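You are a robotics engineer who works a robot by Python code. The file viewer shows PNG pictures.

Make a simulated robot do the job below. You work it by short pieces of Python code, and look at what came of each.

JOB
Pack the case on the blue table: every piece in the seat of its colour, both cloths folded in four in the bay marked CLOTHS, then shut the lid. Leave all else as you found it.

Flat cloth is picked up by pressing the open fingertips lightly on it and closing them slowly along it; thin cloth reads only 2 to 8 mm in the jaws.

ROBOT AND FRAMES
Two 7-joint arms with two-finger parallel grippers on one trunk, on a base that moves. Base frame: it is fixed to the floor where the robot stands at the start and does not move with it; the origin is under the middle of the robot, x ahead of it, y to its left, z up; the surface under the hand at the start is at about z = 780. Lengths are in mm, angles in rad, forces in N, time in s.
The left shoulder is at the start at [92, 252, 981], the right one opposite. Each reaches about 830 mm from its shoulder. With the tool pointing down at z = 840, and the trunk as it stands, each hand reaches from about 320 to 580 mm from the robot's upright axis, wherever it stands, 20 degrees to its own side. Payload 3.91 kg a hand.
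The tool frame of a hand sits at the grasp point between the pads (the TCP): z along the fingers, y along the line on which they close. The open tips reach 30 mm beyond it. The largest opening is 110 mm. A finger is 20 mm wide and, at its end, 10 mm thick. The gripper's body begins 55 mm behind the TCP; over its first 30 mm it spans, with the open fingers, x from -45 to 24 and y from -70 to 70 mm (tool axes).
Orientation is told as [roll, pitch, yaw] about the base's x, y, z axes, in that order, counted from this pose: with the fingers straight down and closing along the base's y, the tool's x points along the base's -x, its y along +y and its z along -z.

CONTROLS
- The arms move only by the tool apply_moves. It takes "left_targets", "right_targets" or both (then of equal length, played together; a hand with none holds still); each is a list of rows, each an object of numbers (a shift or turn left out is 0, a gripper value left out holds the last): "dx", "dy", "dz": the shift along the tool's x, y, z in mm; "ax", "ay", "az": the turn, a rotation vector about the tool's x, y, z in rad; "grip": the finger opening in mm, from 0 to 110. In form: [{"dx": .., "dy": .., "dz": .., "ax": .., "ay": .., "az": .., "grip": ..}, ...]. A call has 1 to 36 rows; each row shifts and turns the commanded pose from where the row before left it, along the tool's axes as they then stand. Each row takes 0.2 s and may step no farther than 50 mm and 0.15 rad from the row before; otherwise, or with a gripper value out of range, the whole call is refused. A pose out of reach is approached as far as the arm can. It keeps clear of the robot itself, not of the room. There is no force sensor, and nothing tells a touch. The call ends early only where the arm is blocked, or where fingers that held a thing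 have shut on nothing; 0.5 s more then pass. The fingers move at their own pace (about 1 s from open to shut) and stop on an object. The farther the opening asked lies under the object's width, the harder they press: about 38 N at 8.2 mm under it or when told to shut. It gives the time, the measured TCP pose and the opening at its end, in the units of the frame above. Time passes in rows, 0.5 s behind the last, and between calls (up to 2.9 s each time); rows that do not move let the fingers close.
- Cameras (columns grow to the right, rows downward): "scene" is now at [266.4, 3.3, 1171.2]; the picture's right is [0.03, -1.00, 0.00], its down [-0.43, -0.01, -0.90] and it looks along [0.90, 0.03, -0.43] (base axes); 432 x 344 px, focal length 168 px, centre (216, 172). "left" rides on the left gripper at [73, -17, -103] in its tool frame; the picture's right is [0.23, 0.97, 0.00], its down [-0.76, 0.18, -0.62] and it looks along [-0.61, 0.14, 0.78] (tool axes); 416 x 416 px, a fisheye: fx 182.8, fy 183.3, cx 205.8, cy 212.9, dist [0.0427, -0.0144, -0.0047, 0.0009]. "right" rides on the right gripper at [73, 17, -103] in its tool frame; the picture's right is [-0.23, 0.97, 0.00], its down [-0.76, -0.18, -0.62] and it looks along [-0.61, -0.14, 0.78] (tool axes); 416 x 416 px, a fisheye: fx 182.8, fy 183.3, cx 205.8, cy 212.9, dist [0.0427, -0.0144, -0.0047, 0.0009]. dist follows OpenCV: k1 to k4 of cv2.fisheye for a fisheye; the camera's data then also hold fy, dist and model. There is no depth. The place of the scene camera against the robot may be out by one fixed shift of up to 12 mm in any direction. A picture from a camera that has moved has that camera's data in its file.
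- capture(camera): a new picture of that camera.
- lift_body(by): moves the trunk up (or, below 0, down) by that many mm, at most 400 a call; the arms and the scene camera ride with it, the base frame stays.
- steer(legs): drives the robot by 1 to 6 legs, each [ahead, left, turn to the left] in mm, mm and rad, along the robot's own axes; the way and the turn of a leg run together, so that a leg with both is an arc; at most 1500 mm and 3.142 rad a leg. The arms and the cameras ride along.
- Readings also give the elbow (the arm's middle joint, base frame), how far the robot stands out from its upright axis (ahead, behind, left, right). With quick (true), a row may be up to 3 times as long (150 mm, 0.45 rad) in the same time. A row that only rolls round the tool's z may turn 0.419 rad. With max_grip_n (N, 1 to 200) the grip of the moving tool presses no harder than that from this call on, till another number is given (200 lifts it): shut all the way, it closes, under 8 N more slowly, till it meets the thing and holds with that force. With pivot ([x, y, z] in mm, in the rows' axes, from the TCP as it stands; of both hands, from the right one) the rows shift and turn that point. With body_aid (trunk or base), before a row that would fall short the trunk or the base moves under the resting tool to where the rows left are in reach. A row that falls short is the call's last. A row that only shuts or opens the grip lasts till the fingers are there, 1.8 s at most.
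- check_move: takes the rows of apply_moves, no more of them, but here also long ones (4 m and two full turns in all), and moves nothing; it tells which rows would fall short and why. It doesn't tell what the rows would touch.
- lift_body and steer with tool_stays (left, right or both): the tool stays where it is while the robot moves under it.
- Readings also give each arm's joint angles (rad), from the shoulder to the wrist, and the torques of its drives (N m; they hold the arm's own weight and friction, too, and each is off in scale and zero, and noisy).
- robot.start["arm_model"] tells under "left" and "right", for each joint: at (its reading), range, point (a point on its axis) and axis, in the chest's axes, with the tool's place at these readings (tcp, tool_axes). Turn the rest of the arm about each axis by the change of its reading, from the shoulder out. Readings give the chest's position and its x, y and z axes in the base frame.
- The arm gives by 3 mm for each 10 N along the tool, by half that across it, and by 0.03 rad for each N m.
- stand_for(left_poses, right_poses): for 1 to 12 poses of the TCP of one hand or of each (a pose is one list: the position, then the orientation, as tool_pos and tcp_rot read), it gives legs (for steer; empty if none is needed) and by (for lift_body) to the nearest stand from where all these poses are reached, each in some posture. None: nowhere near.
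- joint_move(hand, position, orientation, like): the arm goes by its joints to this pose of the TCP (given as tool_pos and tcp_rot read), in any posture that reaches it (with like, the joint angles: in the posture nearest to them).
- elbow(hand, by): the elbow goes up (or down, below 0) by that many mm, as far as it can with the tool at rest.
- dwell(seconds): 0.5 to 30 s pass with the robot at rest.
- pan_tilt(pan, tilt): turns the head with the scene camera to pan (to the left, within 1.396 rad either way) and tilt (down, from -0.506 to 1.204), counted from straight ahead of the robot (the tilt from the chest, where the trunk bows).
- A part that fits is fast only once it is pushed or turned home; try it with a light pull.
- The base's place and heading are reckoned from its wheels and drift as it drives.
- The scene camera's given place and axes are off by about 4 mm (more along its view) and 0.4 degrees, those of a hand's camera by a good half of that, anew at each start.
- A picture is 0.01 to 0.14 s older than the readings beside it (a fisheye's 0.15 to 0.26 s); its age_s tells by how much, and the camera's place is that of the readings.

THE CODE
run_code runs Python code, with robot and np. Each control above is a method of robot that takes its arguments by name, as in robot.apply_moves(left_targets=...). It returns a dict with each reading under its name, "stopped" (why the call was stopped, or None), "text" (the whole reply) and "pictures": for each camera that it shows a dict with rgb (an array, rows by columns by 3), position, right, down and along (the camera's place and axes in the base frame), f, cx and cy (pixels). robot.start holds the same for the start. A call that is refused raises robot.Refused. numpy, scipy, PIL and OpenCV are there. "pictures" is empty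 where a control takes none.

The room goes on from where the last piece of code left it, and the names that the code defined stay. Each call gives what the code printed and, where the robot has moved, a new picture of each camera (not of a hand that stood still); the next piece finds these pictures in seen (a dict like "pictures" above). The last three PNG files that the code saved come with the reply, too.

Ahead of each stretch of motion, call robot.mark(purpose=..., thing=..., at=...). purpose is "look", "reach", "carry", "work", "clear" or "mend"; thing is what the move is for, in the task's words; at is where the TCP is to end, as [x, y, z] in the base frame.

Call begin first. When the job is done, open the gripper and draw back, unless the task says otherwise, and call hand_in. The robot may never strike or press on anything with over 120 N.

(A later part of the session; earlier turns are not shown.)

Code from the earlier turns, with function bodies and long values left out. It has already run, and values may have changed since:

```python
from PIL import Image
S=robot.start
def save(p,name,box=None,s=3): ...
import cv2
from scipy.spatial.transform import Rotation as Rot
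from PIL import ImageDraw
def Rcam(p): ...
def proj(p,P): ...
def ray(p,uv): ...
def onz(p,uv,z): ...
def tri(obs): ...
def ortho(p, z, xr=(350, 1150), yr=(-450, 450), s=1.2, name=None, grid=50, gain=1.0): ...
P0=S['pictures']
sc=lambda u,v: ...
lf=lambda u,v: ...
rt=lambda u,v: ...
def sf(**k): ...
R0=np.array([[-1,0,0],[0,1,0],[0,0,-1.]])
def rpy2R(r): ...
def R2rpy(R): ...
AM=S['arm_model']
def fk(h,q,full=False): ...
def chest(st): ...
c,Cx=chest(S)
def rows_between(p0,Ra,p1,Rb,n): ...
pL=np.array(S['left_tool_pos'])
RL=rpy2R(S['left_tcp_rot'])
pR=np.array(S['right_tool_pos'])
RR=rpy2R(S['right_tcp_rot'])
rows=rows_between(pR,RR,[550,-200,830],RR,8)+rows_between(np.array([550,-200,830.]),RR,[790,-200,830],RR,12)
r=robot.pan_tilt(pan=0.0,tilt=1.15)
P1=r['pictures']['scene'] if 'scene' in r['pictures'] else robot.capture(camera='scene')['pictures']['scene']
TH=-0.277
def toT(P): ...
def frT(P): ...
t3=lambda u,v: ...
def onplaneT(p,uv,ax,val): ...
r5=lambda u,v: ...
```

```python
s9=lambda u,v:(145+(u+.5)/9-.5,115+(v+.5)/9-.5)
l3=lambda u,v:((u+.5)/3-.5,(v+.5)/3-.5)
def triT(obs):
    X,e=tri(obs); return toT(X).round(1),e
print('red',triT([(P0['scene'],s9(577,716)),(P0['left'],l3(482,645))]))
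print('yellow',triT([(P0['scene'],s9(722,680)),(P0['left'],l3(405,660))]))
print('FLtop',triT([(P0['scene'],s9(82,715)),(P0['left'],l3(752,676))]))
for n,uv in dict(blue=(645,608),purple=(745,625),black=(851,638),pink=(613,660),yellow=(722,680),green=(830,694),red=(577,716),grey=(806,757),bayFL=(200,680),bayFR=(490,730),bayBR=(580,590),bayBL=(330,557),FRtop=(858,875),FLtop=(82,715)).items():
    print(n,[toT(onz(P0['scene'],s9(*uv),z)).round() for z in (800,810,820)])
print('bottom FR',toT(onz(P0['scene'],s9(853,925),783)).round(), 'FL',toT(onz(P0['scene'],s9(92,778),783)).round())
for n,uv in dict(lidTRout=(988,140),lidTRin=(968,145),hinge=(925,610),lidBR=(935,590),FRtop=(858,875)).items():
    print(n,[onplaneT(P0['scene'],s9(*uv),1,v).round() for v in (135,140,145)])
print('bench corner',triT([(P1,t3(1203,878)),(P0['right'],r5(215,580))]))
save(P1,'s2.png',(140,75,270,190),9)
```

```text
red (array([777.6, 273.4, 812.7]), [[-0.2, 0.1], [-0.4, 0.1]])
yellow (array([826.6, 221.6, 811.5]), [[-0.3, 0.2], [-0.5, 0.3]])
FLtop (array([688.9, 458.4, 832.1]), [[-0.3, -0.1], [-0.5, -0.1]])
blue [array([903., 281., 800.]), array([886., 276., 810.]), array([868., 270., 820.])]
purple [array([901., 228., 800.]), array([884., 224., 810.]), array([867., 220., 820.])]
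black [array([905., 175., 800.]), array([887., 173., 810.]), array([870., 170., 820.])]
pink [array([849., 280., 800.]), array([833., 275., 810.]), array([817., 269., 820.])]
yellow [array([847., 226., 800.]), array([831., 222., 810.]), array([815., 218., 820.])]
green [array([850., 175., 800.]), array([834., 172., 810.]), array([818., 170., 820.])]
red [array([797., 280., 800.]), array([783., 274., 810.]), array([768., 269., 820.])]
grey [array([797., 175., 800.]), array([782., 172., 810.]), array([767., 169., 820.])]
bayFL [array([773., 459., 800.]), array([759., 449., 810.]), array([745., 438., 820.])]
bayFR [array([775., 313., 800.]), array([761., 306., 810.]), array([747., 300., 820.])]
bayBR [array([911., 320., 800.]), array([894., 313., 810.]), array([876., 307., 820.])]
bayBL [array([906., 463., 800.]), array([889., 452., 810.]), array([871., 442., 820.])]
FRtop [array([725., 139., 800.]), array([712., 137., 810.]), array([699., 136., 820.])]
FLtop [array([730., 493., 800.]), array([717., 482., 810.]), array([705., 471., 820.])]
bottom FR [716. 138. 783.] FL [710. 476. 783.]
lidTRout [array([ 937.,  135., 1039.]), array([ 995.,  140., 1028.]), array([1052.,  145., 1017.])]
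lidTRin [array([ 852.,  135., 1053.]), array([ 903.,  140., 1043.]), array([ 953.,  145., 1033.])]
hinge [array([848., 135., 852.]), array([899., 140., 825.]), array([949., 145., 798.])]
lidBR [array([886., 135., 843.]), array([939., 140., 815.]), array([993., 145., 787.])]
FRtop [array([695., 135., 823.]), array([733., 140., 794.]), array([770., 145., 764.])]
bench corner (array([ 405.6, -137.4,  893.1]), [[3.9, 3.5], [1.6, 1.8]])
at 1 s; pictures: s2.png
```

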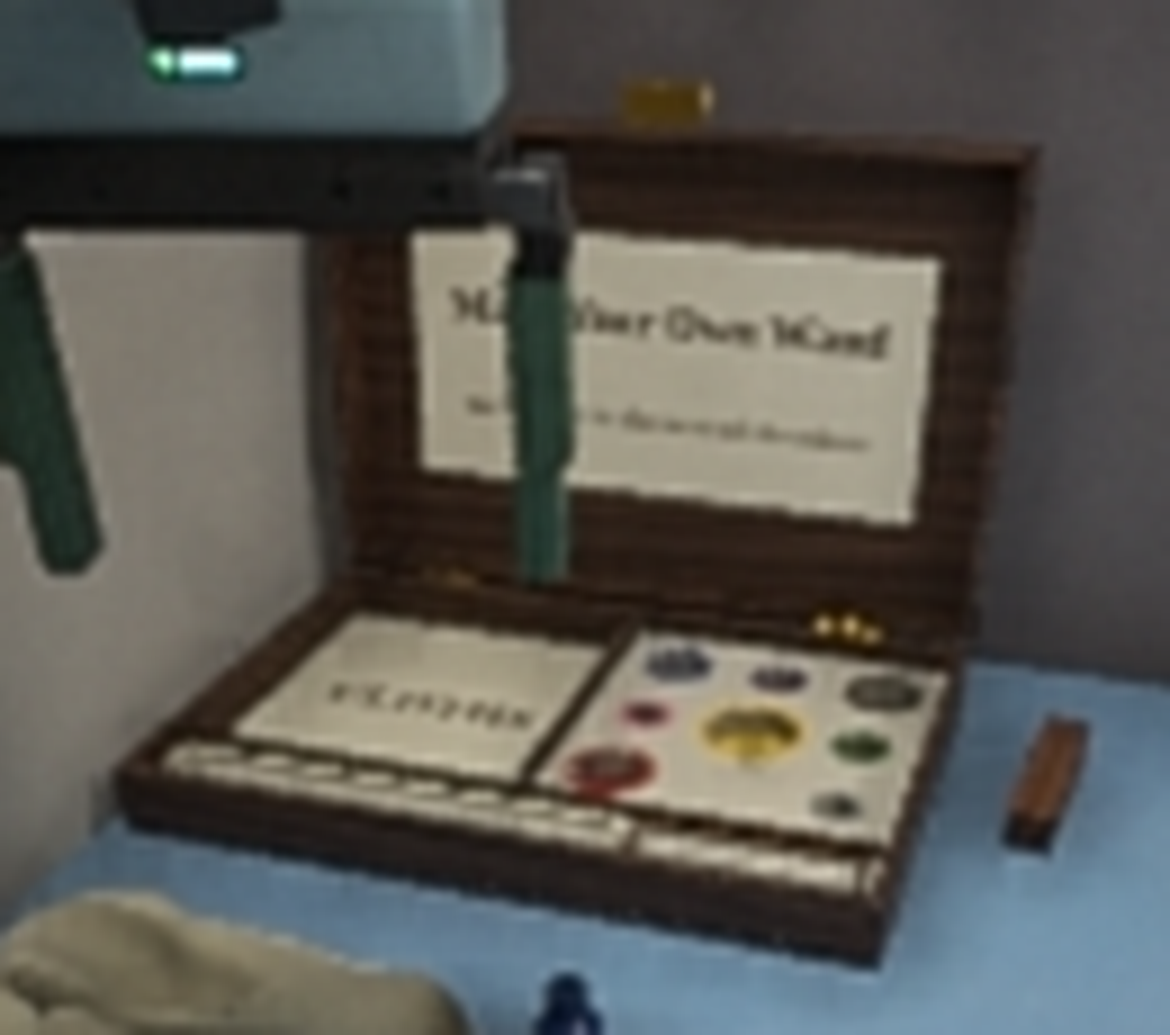

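```python
def chk(h,p0,Ra,wps,n=6):
    rows=[]
    for p1,Rb in wps:
        rows+=rows_between(np.array(p0,float),Ra,p1,Rb,n); p0,Ra=p1,Rb
    r=robot.check_move(**{h+'_targets':rows}); return r['text']
import time
t=time.time()
for h,p0,Ra,sg in(('right',pR,RR,-1),('left',pL,RL,1)):
  for y in (300,200,100,0,-100):
    out=[]
    for x in (200,240,280,320):
        Rt=rpy2R([0,0,0])
        tx=chk(h,p0,Ra,[([450,sg*200,900],Rt),([x,sg*y,880],Rt),([x,sg*y,810],Rt)])
        out.append('ok' if 'short' not in tx else tx[tx.find('(row'):][:60])
    print(h,y,out)
print(time.time()-t,tx)
```

```text
right 300 ['(row 10: joint 4 at its end (1 is at the shoulder); short by', '(row 10: joint 4 at its end (1 is at the shoulder); short by', '(row 11: joint 4 at its end (1 is at the shoulder); short by', '(row 12: joint 4 at its end (1 is at the shoulder); short by']
right 200 ['(row 10: joint 4 at its end (1 is at the shoulder); short by', "(row 10: the arm would meet the robot's body; short by 14.0 ", '(row 11: joint 4 at its end (1 is at the shoulder); short by', '(row 12: joint 4 at its end (1 is at the shoulder); short by']
right 100 ["(row 9: the arm would meet the robot's body; short by 7.0 mm", "(row 10: the arm would meet the robot's body; short by 22.0 ", "(row 11: the arm would meet the robot's body; short by 22.0 ", "(row 12: the arm would meet the robot's body; short by 5.0 m"]
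right 0 ["(row 9: the arm would meet the robot's body; short by 8.0 mm", "(row 10: the arm would meet the robot's body; short by 27.0 ", "(row 11: the arm would meet the robot's body; short by 30.0 ", "(row 12: the arm would meet the robot's body; short by 9.0 m"]
right -100 ["(row 9: the arm would meet the robot's body; short by 11.0 m", "(row 10: the arm would meet the robot's body; short by 36.0 ", "(row 11: the arm would meet the robot's body; short by 41.0 ", "(row 12: the arm would meet the robot's body; short by 14.0 "]
left 300 ['(row 9: joint 4 at its end (1 is at the shoulder); short by ', '(row 10: joint 4 at its end (1 is at the shoulder); short by', '(row 11: joint 4 at its end (1 is at the shoulder); short by', '(row 12: joint 4 at its end (1 is at the shoulder); short by']
left 200 ['(row 10: joint 4 at its end (1 is at the shoulder); short by', '(row 10: joint 4 at its end (1 is at the shoulder); short by', '(row 11: joint 4 at its end (1 is at the shoulder); short by', '(row 12: joint 4 at its end (1 is at the shoulder); short by']
left 100 ["(row 9: the arm would meet the robot's body; short by 6.0 mm", "(row 10: the arm would meet the robot's body; short by 20.0 ", "(row 11: the arm would meet the robot's body; short by 21.0 ", 'ok']
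left 0 ["(row 9: the arm would meet the robot's body; short by 6.0 mm", "(row 10: the arm would meet the robot's body; short by 24.0 ", "(row 11: the arm would meet the robot's body; short by 25.0 ", 'ok']
left -100 ["(row 9: the arm would meet the robot's body; short by 5.0 mm", "(row 10: the arm would meet the robot's body; short by 28.0 ", "(row 11: the arm would meet the robot's body; short by 30.0 ", 'ok']
7.353344202041626 every row is in reach
at 1 s; pictures: scene
```

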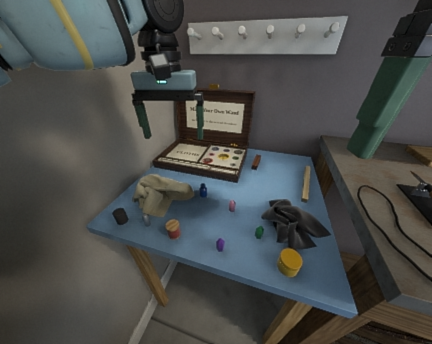

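```python
def pose(u,v,z,yaw=0,pitch=0): return [*frT([u,v,z]).tolist(),0,pitch,TH+yaw]
def sft(**k):
    r=robot.stand_for(**k); legs=r.get('legs')
    if legs is None: return r['text']
    x=np.zeros(3); h=0
    for a,l,t in legs:
        x+=Rot.from_euler('z',h).apply([a,l,0]); h+=t
    return toT(x).round(),round(h-TH,2),r.get('by')
t=time.time()
print(sft(left_poses=[pose(454,408,815),pose(459,248,815),pose(885,275,840),pose(783,172,840)]))
print(sft(left_poses=[pose(454,408,815),pose(459,248,815),pose(833,275,840)]))
print(sft(right_poses=[pose(462,-17,815),pose(457,128,815),pose(885,224,840)]))
print(sft(right_poses=[pose(462,-17,815),pose(833,224,840)]))
print(sft(left_poses=[pose(454,408,815),pose(459,248,815),pose(885,275,840)],right_poses=[pose(462,-17,815),pose(833,224,840)]))
print(time.time()-t)
for x,y in[(200,100),(240,100),(280,100),(240,250),(280,250),(240,0)]:
    Rt=rpy2R([0,0,0]); print(x,y,chk('left',pL,RL,[([450,200,900],Rt),([x,y,880],Rt),([x,y,810],Rt)]))
```

```text
(array([ 93., -52.,   0.]), -0.77, -100.0)
(array([ 93., -52.,   0.]), -0.77, -100.0)
(array([72., 21.,  0.]), 1.32, -200.0)
(array([103., 185.,   0.]), 1.32, 200.0)
legs: None
by: None
0.7948207855224609
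200 100 left hand would fall short: row 9, 10, 11, 12 (row 9: the arm would meet the robot's body; short by 6.0 mm and 0.0 rad; the last pose is in reach with the trunk moved by 200.0 mm; with body_aid the robot looks for a place from which the rows are in reach)
240 100 left hand would fall short: row 10, 11, 12 (row 10: the arm would meet the robot's body; short by 20.0 mm and 0.0 rad; the last pose is in reach with the trunk moved by 150.0 mm; with body_aid the robot looks for a place from which the rows are in reach)
280 100 left hand would fall short: row 11, 12 (row 11: the arm would meet the robot's body; short by 21.0 mm and 0.0 rad; the last pose is in reach with the trunk moved by 100.0 mm; with body_aid the robot looks for a place from which the rows are in reach)
240 250 left hand would fall short: row 10, 11, 12, 13, 14, 15, 16, 17 (row 10: joint 4 at its end (1 is at the shoulder); short by 19.0 mm and 0.0 rad; the last pose is in reach with the trunk moved by 200.0 mm; with body_aid the robot looks for a place from which the rows are in reach)
280 250 left hand would fall short: row 11, 12, 13, 14, 15, 16, 17 (row 11: joint 4 at its end (1 is at the shoulder); short by 21.0 mm and 0.0 rad; the last pose is in reach with the trunk moved by -200.0 mm; with body_aid the robot looks for a place from which the rows are in reach)
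240 0 left hand would fall short: row 10, 11, 12 (row 10: the arm would meet the robot's body; short by 24.0 mm and 0.0 rad; the last pose is in reach with the trunk moved by 50.0 mm; with body_aid the robot looks for a place from which the rows are in reach)
at 1 s; pictures: scene
```

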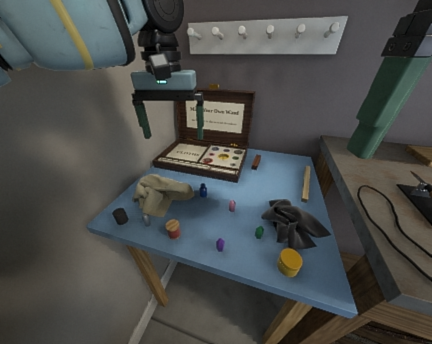

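```python
robot.mark(purpose='reach',thing='pieces on the blue table',at=S['left_tool_pos'])
r=robot.lift_body(by=140,tool_stays='both'); print(r['text']); ST=r
```

```text
time: 3.7
left_tool_pos: [617.4, 109.7, 1026.0]
left_tcp_rot: [-0.002, -0.005, 0.003]
left_opening: 110.1
left_joint angles: [2.41, 0.262, -1.871, 1.114, 1.953, -1.531, 0.799]
left_joint torques: [19.87, 1.84, 6.92, -0.33, -0.04, -0.16, 0.26]
left_elbow: [381.1, 309.9, 1215.1]
right_tool_pos: [395.8, -181.7, 1107.4]
right_tcp_rot: [0.002, 0.0, -0.007]
right_opening: 110.1
right_joint angles: [2.524, 0.785, -1.503, 2.059, -1.098, 1.752, -1.805]
right_joint torques: [20.55, -1.98, 5.57, -1.62, 0.04, 0.29, -0.08]
right_elbow: [298.1, -466.1, 1228.1]
trunk travel left (down, up): [-380.0, 134.0]
robot x, y, heading: [-0.7, 4.2, -0.001]
stands out: [670.0, 300.0, 390.0, 530.0]
chest position: [50.9, -0.1, 1123.9]
chest axes: [[0.8772, 0.0, -0.4802], [0.0, 1.0, 0.0], [0.4802, 0.0, 0.8772]]
head pan, tilt: [0.023, 0.618]
at 4 s; pictures: scene
```

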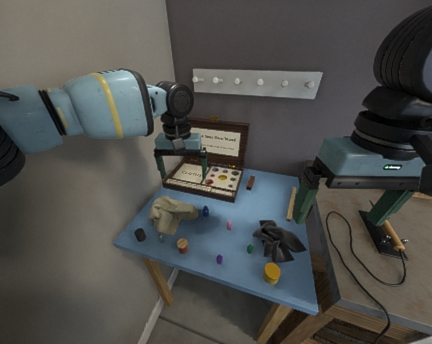

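```python
P2=seen['scene']; print({k:v for k,v in P2.items() if k!='rgb'})
def cur(h,st=None):
    st=st or ST
    return np.array(st[h+'_tool_pos'],float),rpy2R(st[h+'_tcp_rot'])
def why(tx):
    if 'short' not in tx: return 'ok'
    s=tx[tx.find('(row'):]
    return s[1:7]+(' body' if 'body;' in s[:60] else s[7:24])
for h,sg in(('right',-1),('left',1)):
  p0,Ra=cur(h)
  for y in (400,300,200,100,0,-100):
    out=[]
    for x in (200,230,260,290,320):
        Rt=rpy2R([0,0,0])
        out.append(why(chk(h,p0,Ra,[([450,sg*200,900],Rt),([x,sg*y,880],Rt),([x,sg*y,810],Rt)])))
    print(h,y,out)
```

```text
{'position': array([ 221.5,    2.3, 1295. ]), 'right': array([ 0.024, -1.   ,  0.   ]), 'down': array([-0.579, -0.014, -0.815]), 'along': array([ 0.815,  0.019, -0.579]), 'f': 167.9, 'cx': 216.0, 'cy': 172.0, 'age_s': 0.075}
right 400 ['row 10: joint 4 at its ', 'row 10: joint 4 at its ', 'row 12: joint 4 at its ', 'ok', 'ok']
right 300 ['row 10: joint 4 at its ', 'row 10: joint 4 at its ', 'row 11: joint 4 at its ', 'row 11: joint 4 at its ', 'ok']
right 200 ['row 10: joint 4 at its ', 'row 10: joint 4 at its ', 'row 11: joint 4 at its ', 'row 12: joint 4 at its ', 'ok']
right 100 ['row 10: joint 4 at its ', 'row 11: joint 4 at its ', 'row 12: joint 4 at its ', 'ok', 'ok']
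right 0 ['row 12 body', 'ok', 'ok', 'ok', 'ok']
right -100 ['row 12 body', 'ok', 'ok', 'ok', 'ok']
left 400 ['row 10: joint 4 at its ', 'row 10: joint 4 at its ', 'row 12: joint 4 at its ', 'ok', 'ok']
left 300 ['row 10: joint 4 at its ', 'row 10: joint 4 at its ', 'row 11: joint 4 at its ', 'row 12: joint 4 at its ', 'ok']
left 200 ['row 10: joint 4 at its ', 'row 10: joint 4 at its ', 'row 11: joint 4 at its ', 'row 12: joint 4 at its ', 'ok']
left 100 ['row 10: joint 4 at its ', 'row 11: joint 4 at its ', 'row 12: joint 4 at its ', 'ok', 'ok']
left 0 ['row 12 body', 'ok', 'ok', 'ok', 'ok']
left -100 ['row 12 body', 'ok', 'ok', 'ok', 'ok']
at 4 s; pictures: scene
```

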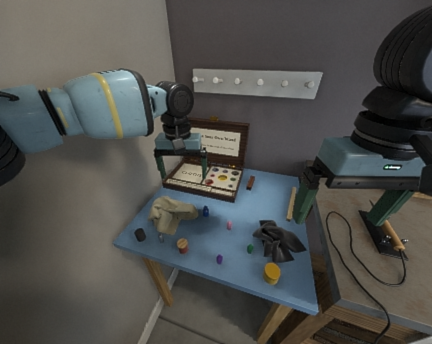

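```python
PIECES=dict(black=((454,408),(885,172)),grey=((463,329),(783,172)),red=((459,248),(783,275)),blue=((616,229),(885,275)),yellow=((462,-17),(833,223)),green=((519,48),(833,172)),purple=((457,128),(885,223)),pink=((582,127),(833,275)),wand=((780,-95),(735,365)),handle=((864,88),(735,200)))
def margin(ur,vr,ps,h,name,al):
    sg=1 if h=='left' else -1
    c,s=np.cos(ps),np.sin(ps)
    sh=np.array([ur+68*c-sg*252*s,vr+68*s+sg*252*c,1114]); m=[]
    for k,(p,z) in enumerate(zip(PIECES[name],(820,850))):
        p=np.array([*p,z],float); d=p[:2]-sh[:2]; d/=np.linalg.norm(d)
        if k==1: d=np.array([1.,0]) if name in('wand','handle') else (d+[1,0])/np.linalg.norm(d+[1,0])
        w=p+np.array([*(-190*np.sin(al)*d),190*np.cos(al)])
        D=np.linalg.norm(w-sh); x=(w[0]-ur)*c+(w[1]-vr)*s
        m+=[636-D,D-262,x-215]
    return min(m)
res=[]
for ur in range(160,265,10):
  for vr in range(-60,121,20):
    for ps in np.arange(-.4,.61,.1):
        A={}
        for n in PIECES:
            A[n]=max((margin(ur,vr,ps,h,n,al)-al*20,h,al) for h in('left','right') for al in(0,.15,.3))
        res.append((min(a[0] for a in A.values()),ur,vr,round(ps,2),A))
res.sort(key=lambda x:-x[0])
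for x in res[:12]: print(round(x[0]),x[1:4],{k:(round(v[0]),v[1][0],v[2]) for k,v in x[4].items()})
```

```text
6 (230, 80, np.float64(0.1)) {'black': (17, 'r', 0.3), 'grey': (42, 'r', 0), 'red': (15, 'r', 0.15), 'blue': (56, 'l', 0.3), 'yellow': (6, 'l', 0), 'green': (50, 'l', 0.15), 'purple': (9, 'l', 0), 'pink': (92, 'l', 0.15), 'wand': (9, 'l', 0.3), 'handle': (78, 'r', 0.3)}
5 (210, 120, np.float64(0.1)) {'black': (26, 'r', 0.3), 'grey': (58, 'r', 0), 'red': (29, 'r', 0.15), 'blue': (39, 'l', 0.3), 'yellow': (22, 'l', 0), 'green': (48, 'l', 0.3), 'purple': (5, 'l', 0.15), 'pink': (90, 'l', 0.3), 'wand': (8, 'r', 0.3), 'handle': (75, 'r', 0.3)}
5 (230, 60, np.float64(0.1)) {'black': (13, 'r', 0.3), 'grey': (44, 'r', 0), 'red': (5, 'r', 0.15), 'blue': (51, 'l', 0.3), 'yellow': (8, 'l', 0), 'green': (52, 'l', 0), 'purple': (12, 'l', 0), 'pink': (86, 'l', 0.15), 'wand': (22, 'l', 0.3), 'handle': (69, 'r', 0.3)}
4 (220, 40, np.float64(0.2)) {'black': (19, 'r', 0.3), 'grey': (66, 'r', 0.15), 'red': (28, 'r', 0.3), 'blue': (32, 'l', 0.3), 'yellow': (11, 'l', 0), 'green': (46, 'l', 0.15), 'purple': (4, 'l', 0.15), 'pink': (81, 'l', 0.3), 'wand': (4, 'l', 0.3), 'handle': (77, 'r', 0.3)}
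3 (220, 120, np.float64(0.1)) {'black': (21, 'r', 0.3), 'grey': (48, 'r', 0), 'red': (20, 'r', 0.15), 'blue': (49, 'l', 0.3), 'yellow': (12, 'l', 0), 'green': (50, 'l', 0.15), 'purple': (3, 'l', 0.15), 'pink': (99, 'l', 0.3), 'wand': (14, 'r', 0.3), 'handle': (84, 'r', 0.3)}
3 (230, 100, np.float64(0.1)) {'black': (14, 'r', 0.3), 'grey': (40, 'r', 0), 'red': (13, 'r', 0.15), 'blue': (62, 'l', 0.3), 'yellow': (4, 'l', 0), 'green': (49, 'l', 0.15), 'purple': (5, 'l', 0), 'pink': (89, 'l', 0.15), 'wand': (3, 'r', 0.3), 'handle': (86, 'r', 0.3)}
3 (210, 120, np.float64(0.2)) {'black': (51, 'r', 0.3), 'grey': (74, 'r', 0), 'red': (37, 'r', 0.15), 'blue': (14, 'l', 0.3), 'yellow': (5, 'l', 0), 'green': (38, 'l', 0.3), 'purple': (3, 'r', 0.15), 'pink': (64, 'l', 0.3), 'wand': (30, 'r', 0.3), 'handle': (100, 'r', 0.3)}
2 (220, 60, np.float64(0.1)) {'black': (4, 'r', 0.3), 'grey': (42, 'r', 0), 'red': (12, 'r', 0.3), 'blue': (56, 'l', 0.3), 'yellow': (18, 'l', 0), 'green': (61, 'l', 0.15), 'purple': (2, 'l', 0), 'pink': (84, 'l', 0.15), 'wand': (14, 'l', 0.3), 'handle': (60, 'r', 0.3)}
2 (230, 40, np.float64(0.1)) {'black': (2, 'r', 0.3), 'grey': (37, 'r', 0), 'red': (6, 'r', 0.3), 'blue': (47, 'l', 0.3), 'yellow': (10, 'l', 0), 'green': (57, 'l', 0), 'purple': (9, 'l', 0), 'pink': (77, 'l', 0.15), 'wand': (34, 'l', 0.3), 'handle': (60, 'r', 0.3)}
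2 (200, 120, np.float64(0.1)) {'black': (17, 'r', 0.3), 'grey': (59, 'r', 0), 'red': (23, 'r', 0.15), 'blue': (30, 'l', 0.3), 'yellow': (21, 'l', 0), 'green': (54, 'l', 0.3), 'purple': (3, 'l', 0.3), 'pink': (80, 'l', 0.3), 'wand': (2, 'r', 0.3), 'handle': (66, 'r', 0.3)}
2 (220, 80, np.float64(0.1)) {'black': (15, 'r', 0.3), 'grey': (52, 'r', 0), 'red': (11, 'r', 0.15), 'blue': (54, 'l', 0.3), 'yellow': (16, 'l', 0), 'green': (60, 'l', 0.15), 'purple': (5, 'l', 0.15), 'pink': (82, 'l', 0.15), 'wand': (2, 'l', 0.3), 'handle': (69, 'r', 0.3)}
1 (230, 40, np.float64(0.2)) {'black': (27, 'r', 0.3), 'grey': (62, 'r', 0), 'red': (20, 'r', 0.3), 'blue': (41, 'l', 0.3), 'yellow': (1, 'l', 0), 'green': (50, 'l', 0.15), 'purple': (1, 'l', 0.15), 'pink': (73, 'l', 0.3), 'wand': (12, 'l', 0.3), 'handle': (85, 'r', 0.3)}
at 4 s; pictures: none, as the robot has not moved
```

```python
def orthoT(p,z,ur=(380,1020),vr=(-200,520),s=1.5,name=None,grid=50,gain=1.0,marks=()):
    H=int((ur[1]-ur[0])*s); W=int((vr[1]-vr[0])*s)
    U,V=np.meshgrid(ur[1]-(np.arange(H)+.5)/s, vr[1]-(np.arange(W)+.5)/s,indexing='ij')
    uv=proj(p,frT(np.stack([U,V,np.full_like(U,z)],-1))).astype('float32')
    im=cv2.remap(np.asarray(p['rgb']).astype('uint8'),uv[...,0],uv[...,1],cv2.INTER_CUBIC)
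    im=np.clip(im*gain,0,255).astype('uint8')
    if name:
        I=Image.fromarray(im); d=ImageDraw.Draw(I,'RGBA')
        if grid:
            for x in range(int(np.ceil(ur[0]/grid)*grid),int(ur[1])+1,grid):
                v=(ur[1]-x)*s; d.line([(0,v),(W,v)],fill=(255,255,255,45)); d.text((2,v-11),str(x),fill=(255,255,0,255))
            for y in range(int(np.ceil(vr[0]/grid)*grid),int(vr[1])+1,grid):
                u=(vr[1]-y)*s; d.line([(u,0),(u,H)],fill=(255,255,255,45)); d.text((u+2,2),str(y),fill=(255,255,0,255))
        for m in marks:
            u=(vr[1]-m[1])*s; v=(ur[1]-m[0])*s; rr=(m[2] if len(m)>2 else 1)*s
            d.ellipse([u-rr,v-rr,u+rr,v+rr],outline=(0,255,255,200))
        I.save(name)
    return im
save(P2,'s.png',None,3)
orthoT(P0['right'],880,(200,1000),(-1000,0),1.1,'r.png',gain=1.4)
orthoT(P2,880,(200,1000),(-1000,0),1.1,'s2.png',gain=1.2)
```

```text
at 4 s; pictures: s.png, r.png, s2.png
```

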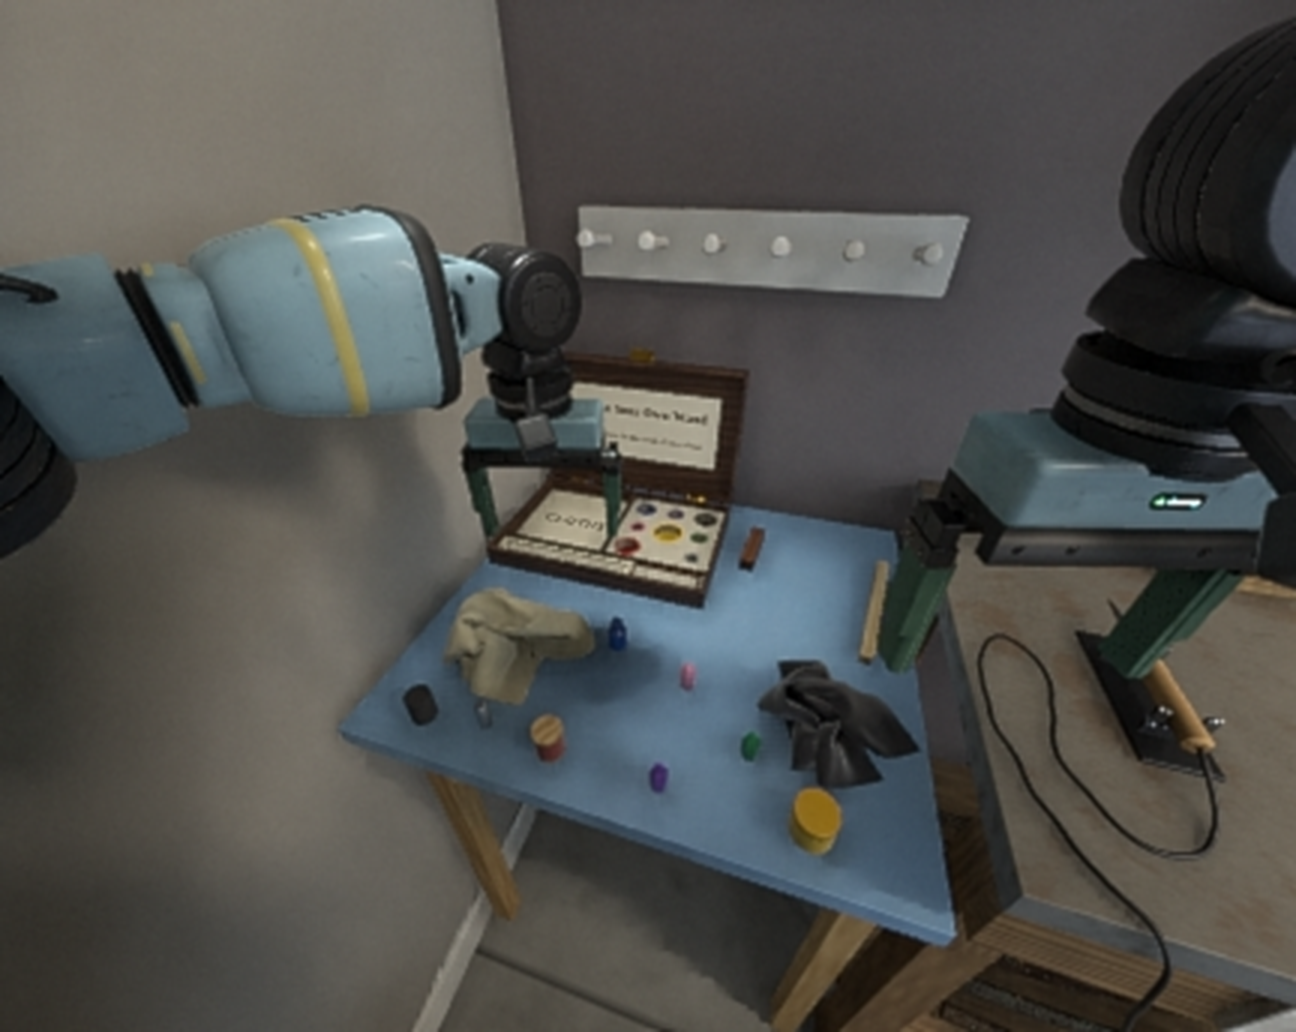

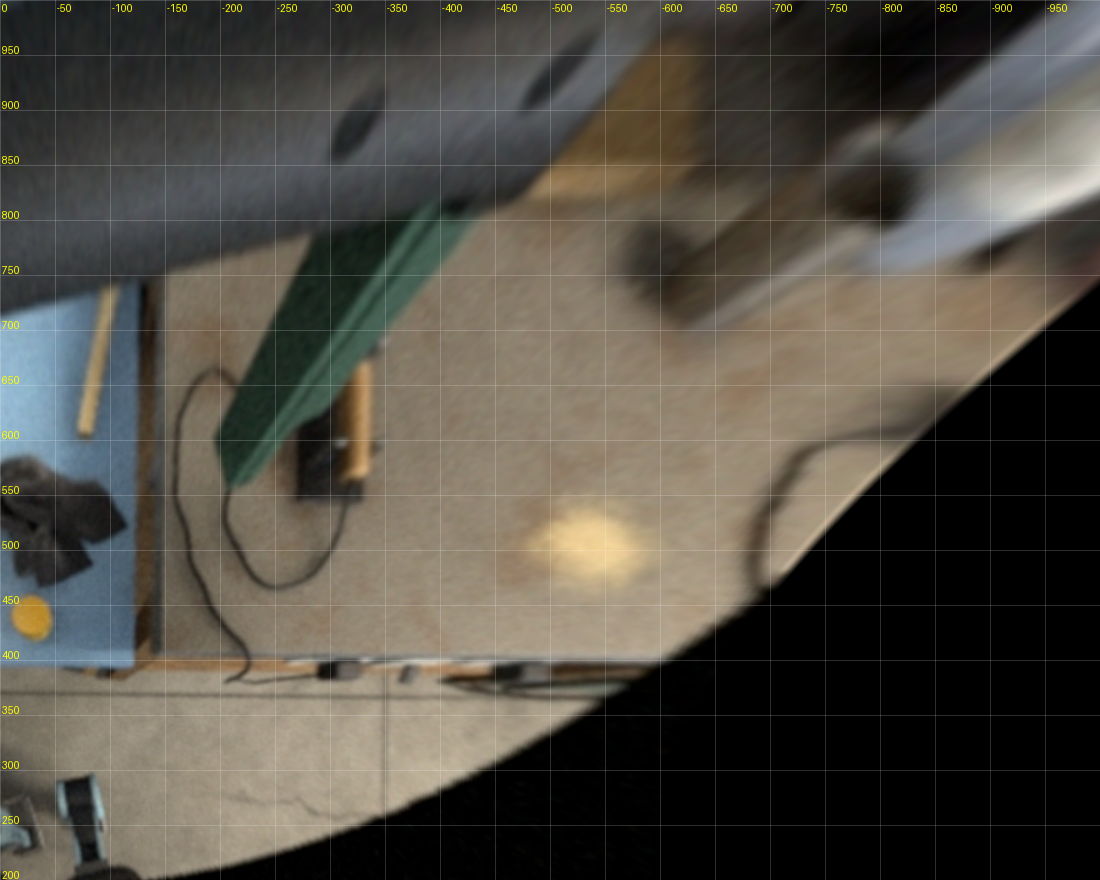

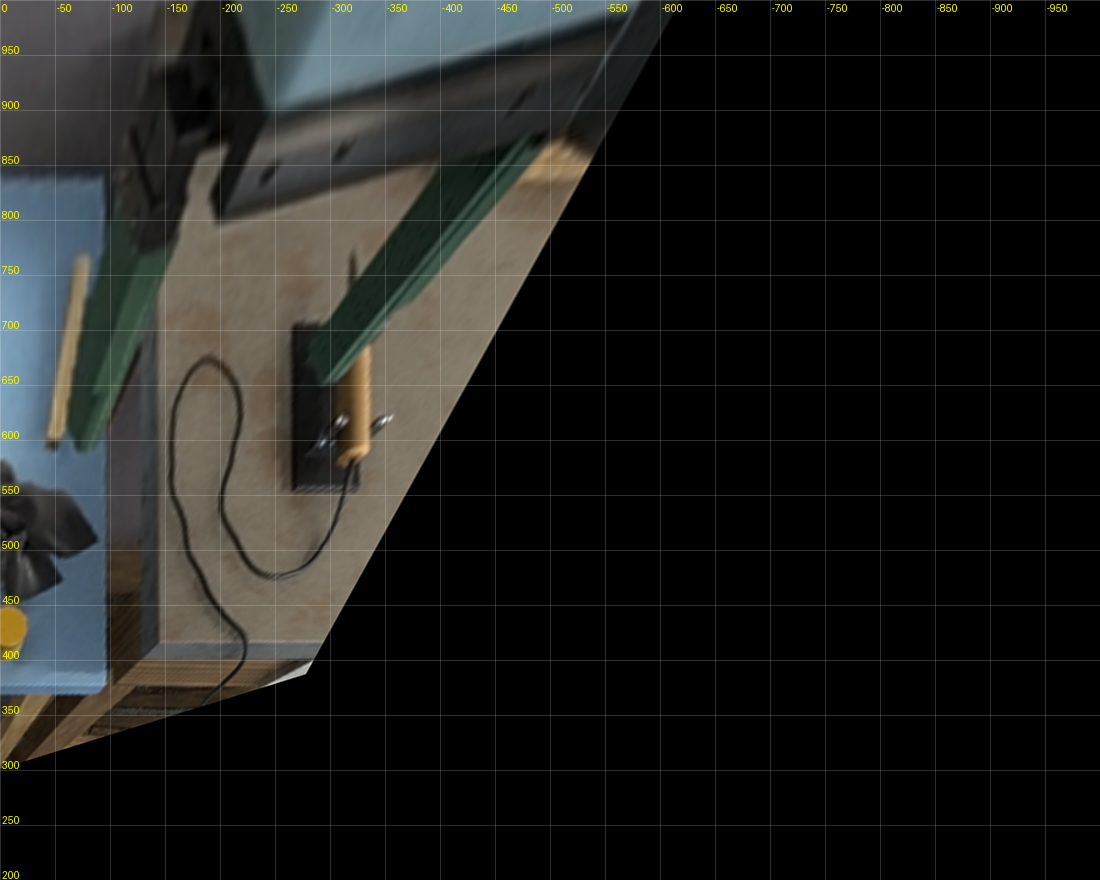

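```python
robot.mark(purpose='reach',thing='pieces on the blue table',at=frT([777,23,1026]).tolist())
r=robot.steer(legs=[[148,-110,-0.277]]); print(r['text']); ST=r
def rep(st=None):
    st=st or ST
    for h in('left','right'):
        p,R=cur(h,st); e=R2rpy(R); e[2]-=TH
        print(h,'T',toT(p).round(1),'rpy',e.round(3),'open',st[h+'_opening'],'elbow',toT(st[h+'_elbow']).round(),'q',st[h+'_joint angles'])
    b=st['robot x, y, heading']; print('base',toT([b[0],b[1],0]).round(1)[:2],round(b[2]-TH,3),'chest',toT(st['chest position']).round(),'t',st['time'],'stopped',st['stopped'])
rep()
```

```text
time: 5.9
left_tool_pos: [755.0, -197.1, 1027.6]
left_tcp_rot: [-0.003, -0.007, -0.281]
left_opening: 110.1
left_joint angles: [2.414, 0.262, -1.869, 1.114, 1.955, -1.532, 0.799]
left_joint torques: [18.86, 1.06, 6.45, -0.23, -0.14, -0.12, 0.16]
left_elbow: [585.0, 61.9, 1216.1]
right_tool_pos: [460.8, -414.4, 1108.8]
right_tcp_rot: [0.002, -0.002, -0.293]
right_opening: 110.1
right_joint angles: [2.527, 0.785, -1.501, 2.058, -1.096, 1.754, -1.805]
right_joint torques: [20.17, -2.02, 5.27, -1.56, -0.04, 0.25, -0.07]
right_elbow: [287.1, -659.9, 1229.1]
trunk travel left (down, up): [-378.0, 136.0]
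robot x, y, heading: [132.0, -128.8, -0.285]
stands out: [670.0, 300.0, 390.0, 530.0]
chest position: [180.4, -143.3, 1123.7]
chest axes: [[0.842, -0.2464, -0.4799], [0.2807, 0.9598, -0.0003], [0.4607, -0.1345, 0.8773]]
head pan, tilt: [0.024, 0.618]
left T [ 780.1   16.9 1027.6] rpy [-0.003 -0.007 -0.004] open 110.1 elbow [ 546.  220. 1216.] q [2.414, 0.262, -1.869, 1.114, 1.955, -1.532, 0.799]
right T [ 556.6 -272.6 1108.8] rpy [ 0.002 -0.002 -0.016] open 110.1 elbow [ 457. -556. 1229.] q [2.527, 0.785, -1.501, 2.058, -1.096, 1.754, -1.805]
base [162.2 -87.8] -0.008 chest [ 213.  -89. 1124.] t 5.9 stopped None
at 6 s; pictures: scene, right, left
```

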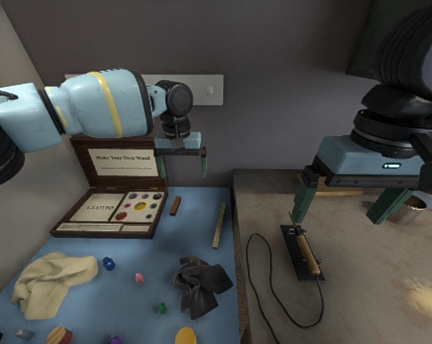

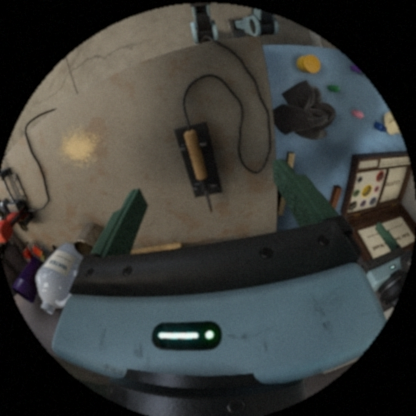

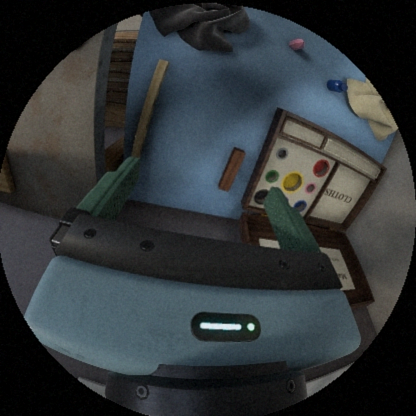

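```python
P3=dict(seen)
robot.mark(purpose='look',thing='pieces and seats',at=ST['left_tool_pos'])
r=robot.pan_tilt(pan=0.5,tilt=0.9); ST=r; print(r['text'][-120:])
P4=r['pictures']['scene']; print({k:v for k,v in P4.items() if k!='rgb'})
save(P4,'s.png',None,3)
orthoT(P3['left'],808,(680,980),(40,500),2.6,'l.png',gain=1.5)
orthoT(P3['left'],795,(600,980),(-180,160),2.6,'l2.png',gain=1.5)
```

```text
hest axes: [[0.8419, -0.2463, -0.4802], [0.2808, 0.9598, 0.0], [0.4609, -0.1348, 0.8772]]
head pan, tilt: [0.497, 0.902]
Traceback (most recent call last):
  File "code15", line 5, in <module>
    P4=r['pictures']['scene']; print({k:v for k,v in P4.items() if k!='rgb'})
       ~~~~~~~~~~~~~^^^^^^^^^
KeyError: 'scene'
at 7 s; pictures: scene
```

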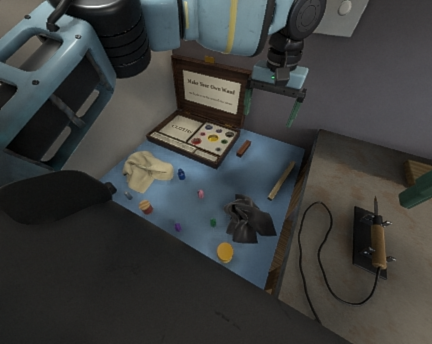

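```python
P4=seen['scene']; print({k:v for k,v in P4.items() if k!='rgb'},toT(P4['position']))
orthoT(P4,783,name='s.png',gain=1.3)
orthoT(P3['left'],808,(680,980),(40,500),2.6,'l.png',gain=1.5)
orthoT(P3['left'],795,(600,980),(-180,160),2.6,'l2.png',gain=1.5)
```

```text
{'position': array([ 331.8, -146.2, 1268.8]), 'right': array([ 0.211, -0.977,  0.   ]), 'down': array([-0.767, -0.166, -0.62 ]), 'along': array([ 0.606,  0.131, -0.784]), 'f': 167.9, 'cx': 216.0, 'cy': 172.0, 'age_s': 0.097} [ 359.133  -49.889 1268.8  ]
at 7 s; pictures: s.png, l.png, l2.png
```

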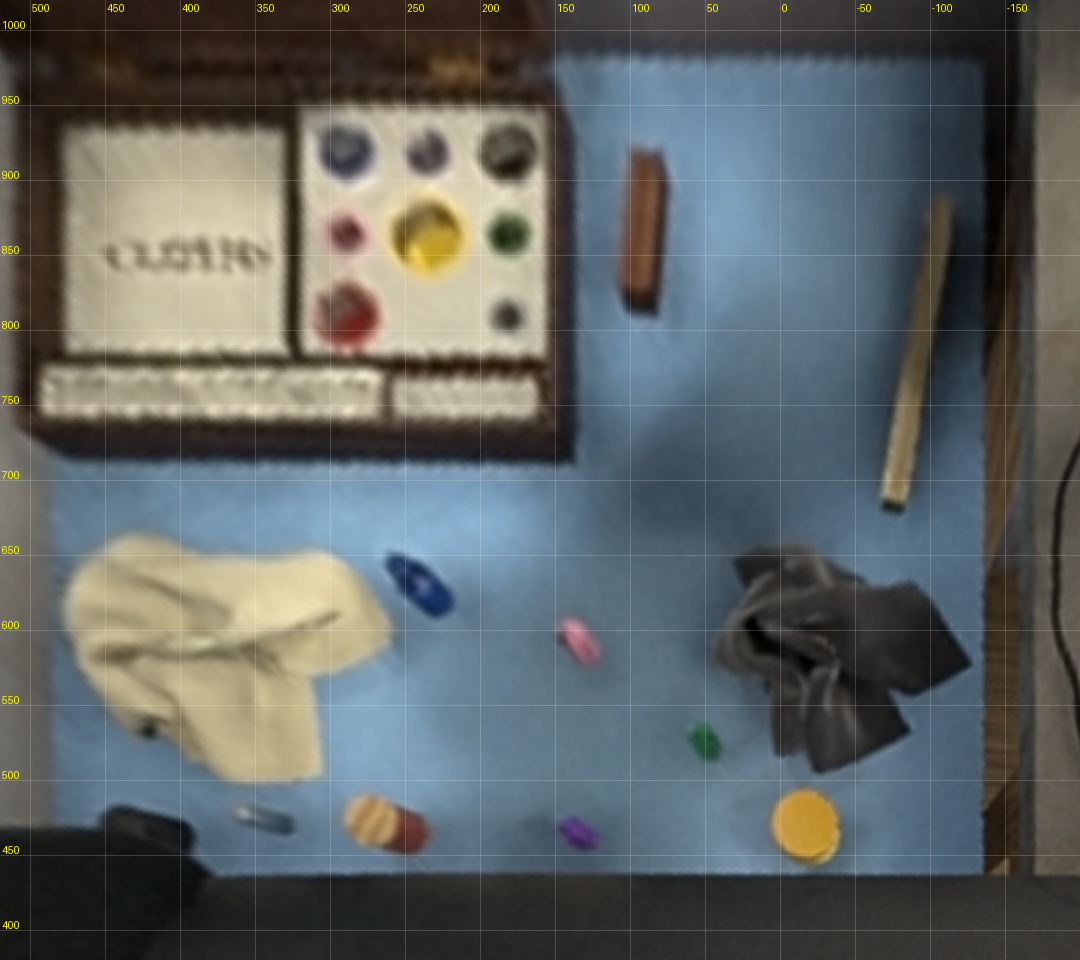

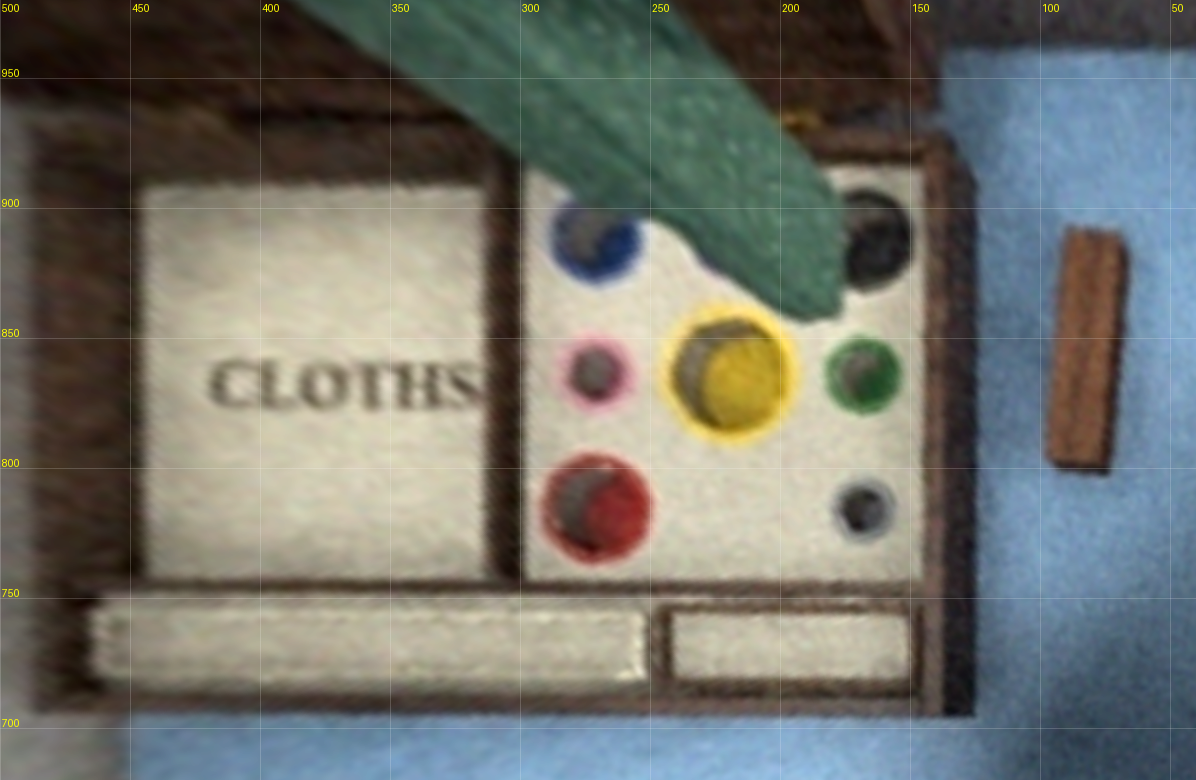

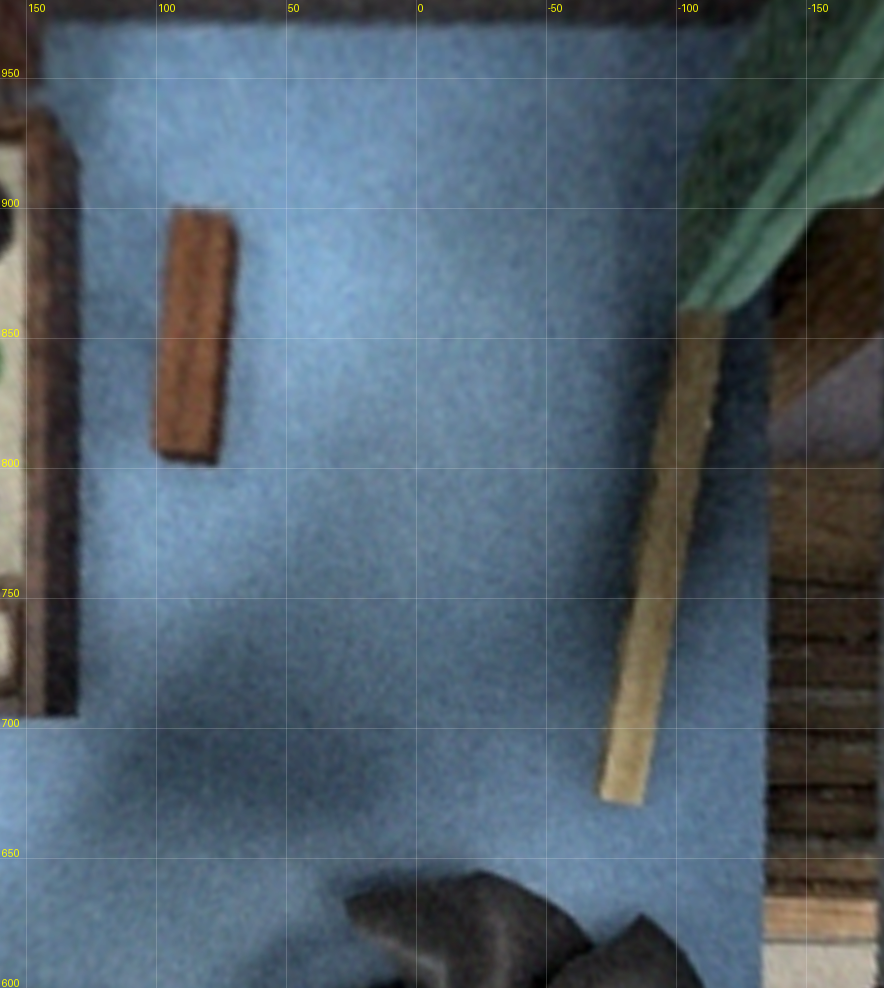

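```python
def toolpts(h,L,st=None):
    p,R=cur(h,st); return p+np.asarray(L,float)@R.T
def overlay(p,name,box,s,polys=(),pts=(),gain=1.0):
    a=np.clip(np.asarray(p['rgb'])*gain,0,255).astype('uint8')
    im=Image.fromarray(a).crop(box); im=im.resize((im.width*s,im.height*s),Image.BICUBIC); d=ImageDraw.Draw(im)
    f=lambda uv:[((u+.5-box[0])*s,(v+.5-box[1])*s) for u,v in uv]
    for P in polys: d.line(f(proj(p,P)),fill=(255,0,255),width=1)
    for P in pts:
        (u,v),=f(proj(p,[P])); d.ellipse([u-2,v-2,u+2,v+2],outline=(0,255,255))
    im.save(name)
def fingers(h,op,st=None):
    out=[]
    for sg in(1,-1):
        y=sg*op/2; y2=sg*(op/2+10)
        out.append(toolpts(h,[[10,y,-30],[10,y,30],[-10,y,30],[-10,y,-30]],st))
        out.append(toolpts(h,[[10,y,30],[10,y2,30],[10,y2,-30]],st))
    return out
overlay(P3['left'],'l.png',(80,140,330,260),5,fingers('left',110),gain=2)
overlay(P0['left'],'l2.png',(80,140,330,260),5,fingers('left',110,S),gain=2)
p,R=cur('left'); print((P3['left']['position']-p)@R, Rcam(P3['left'])@R)
```

```text
[  74.826  -15.768 -103.395] [[ 0.227  0.974  0.   ]
 [-0.761  0.177 -0.624]
 [-0.607  0.141  0.782]]
at 7 s; pictures: l.png, l2.png
```

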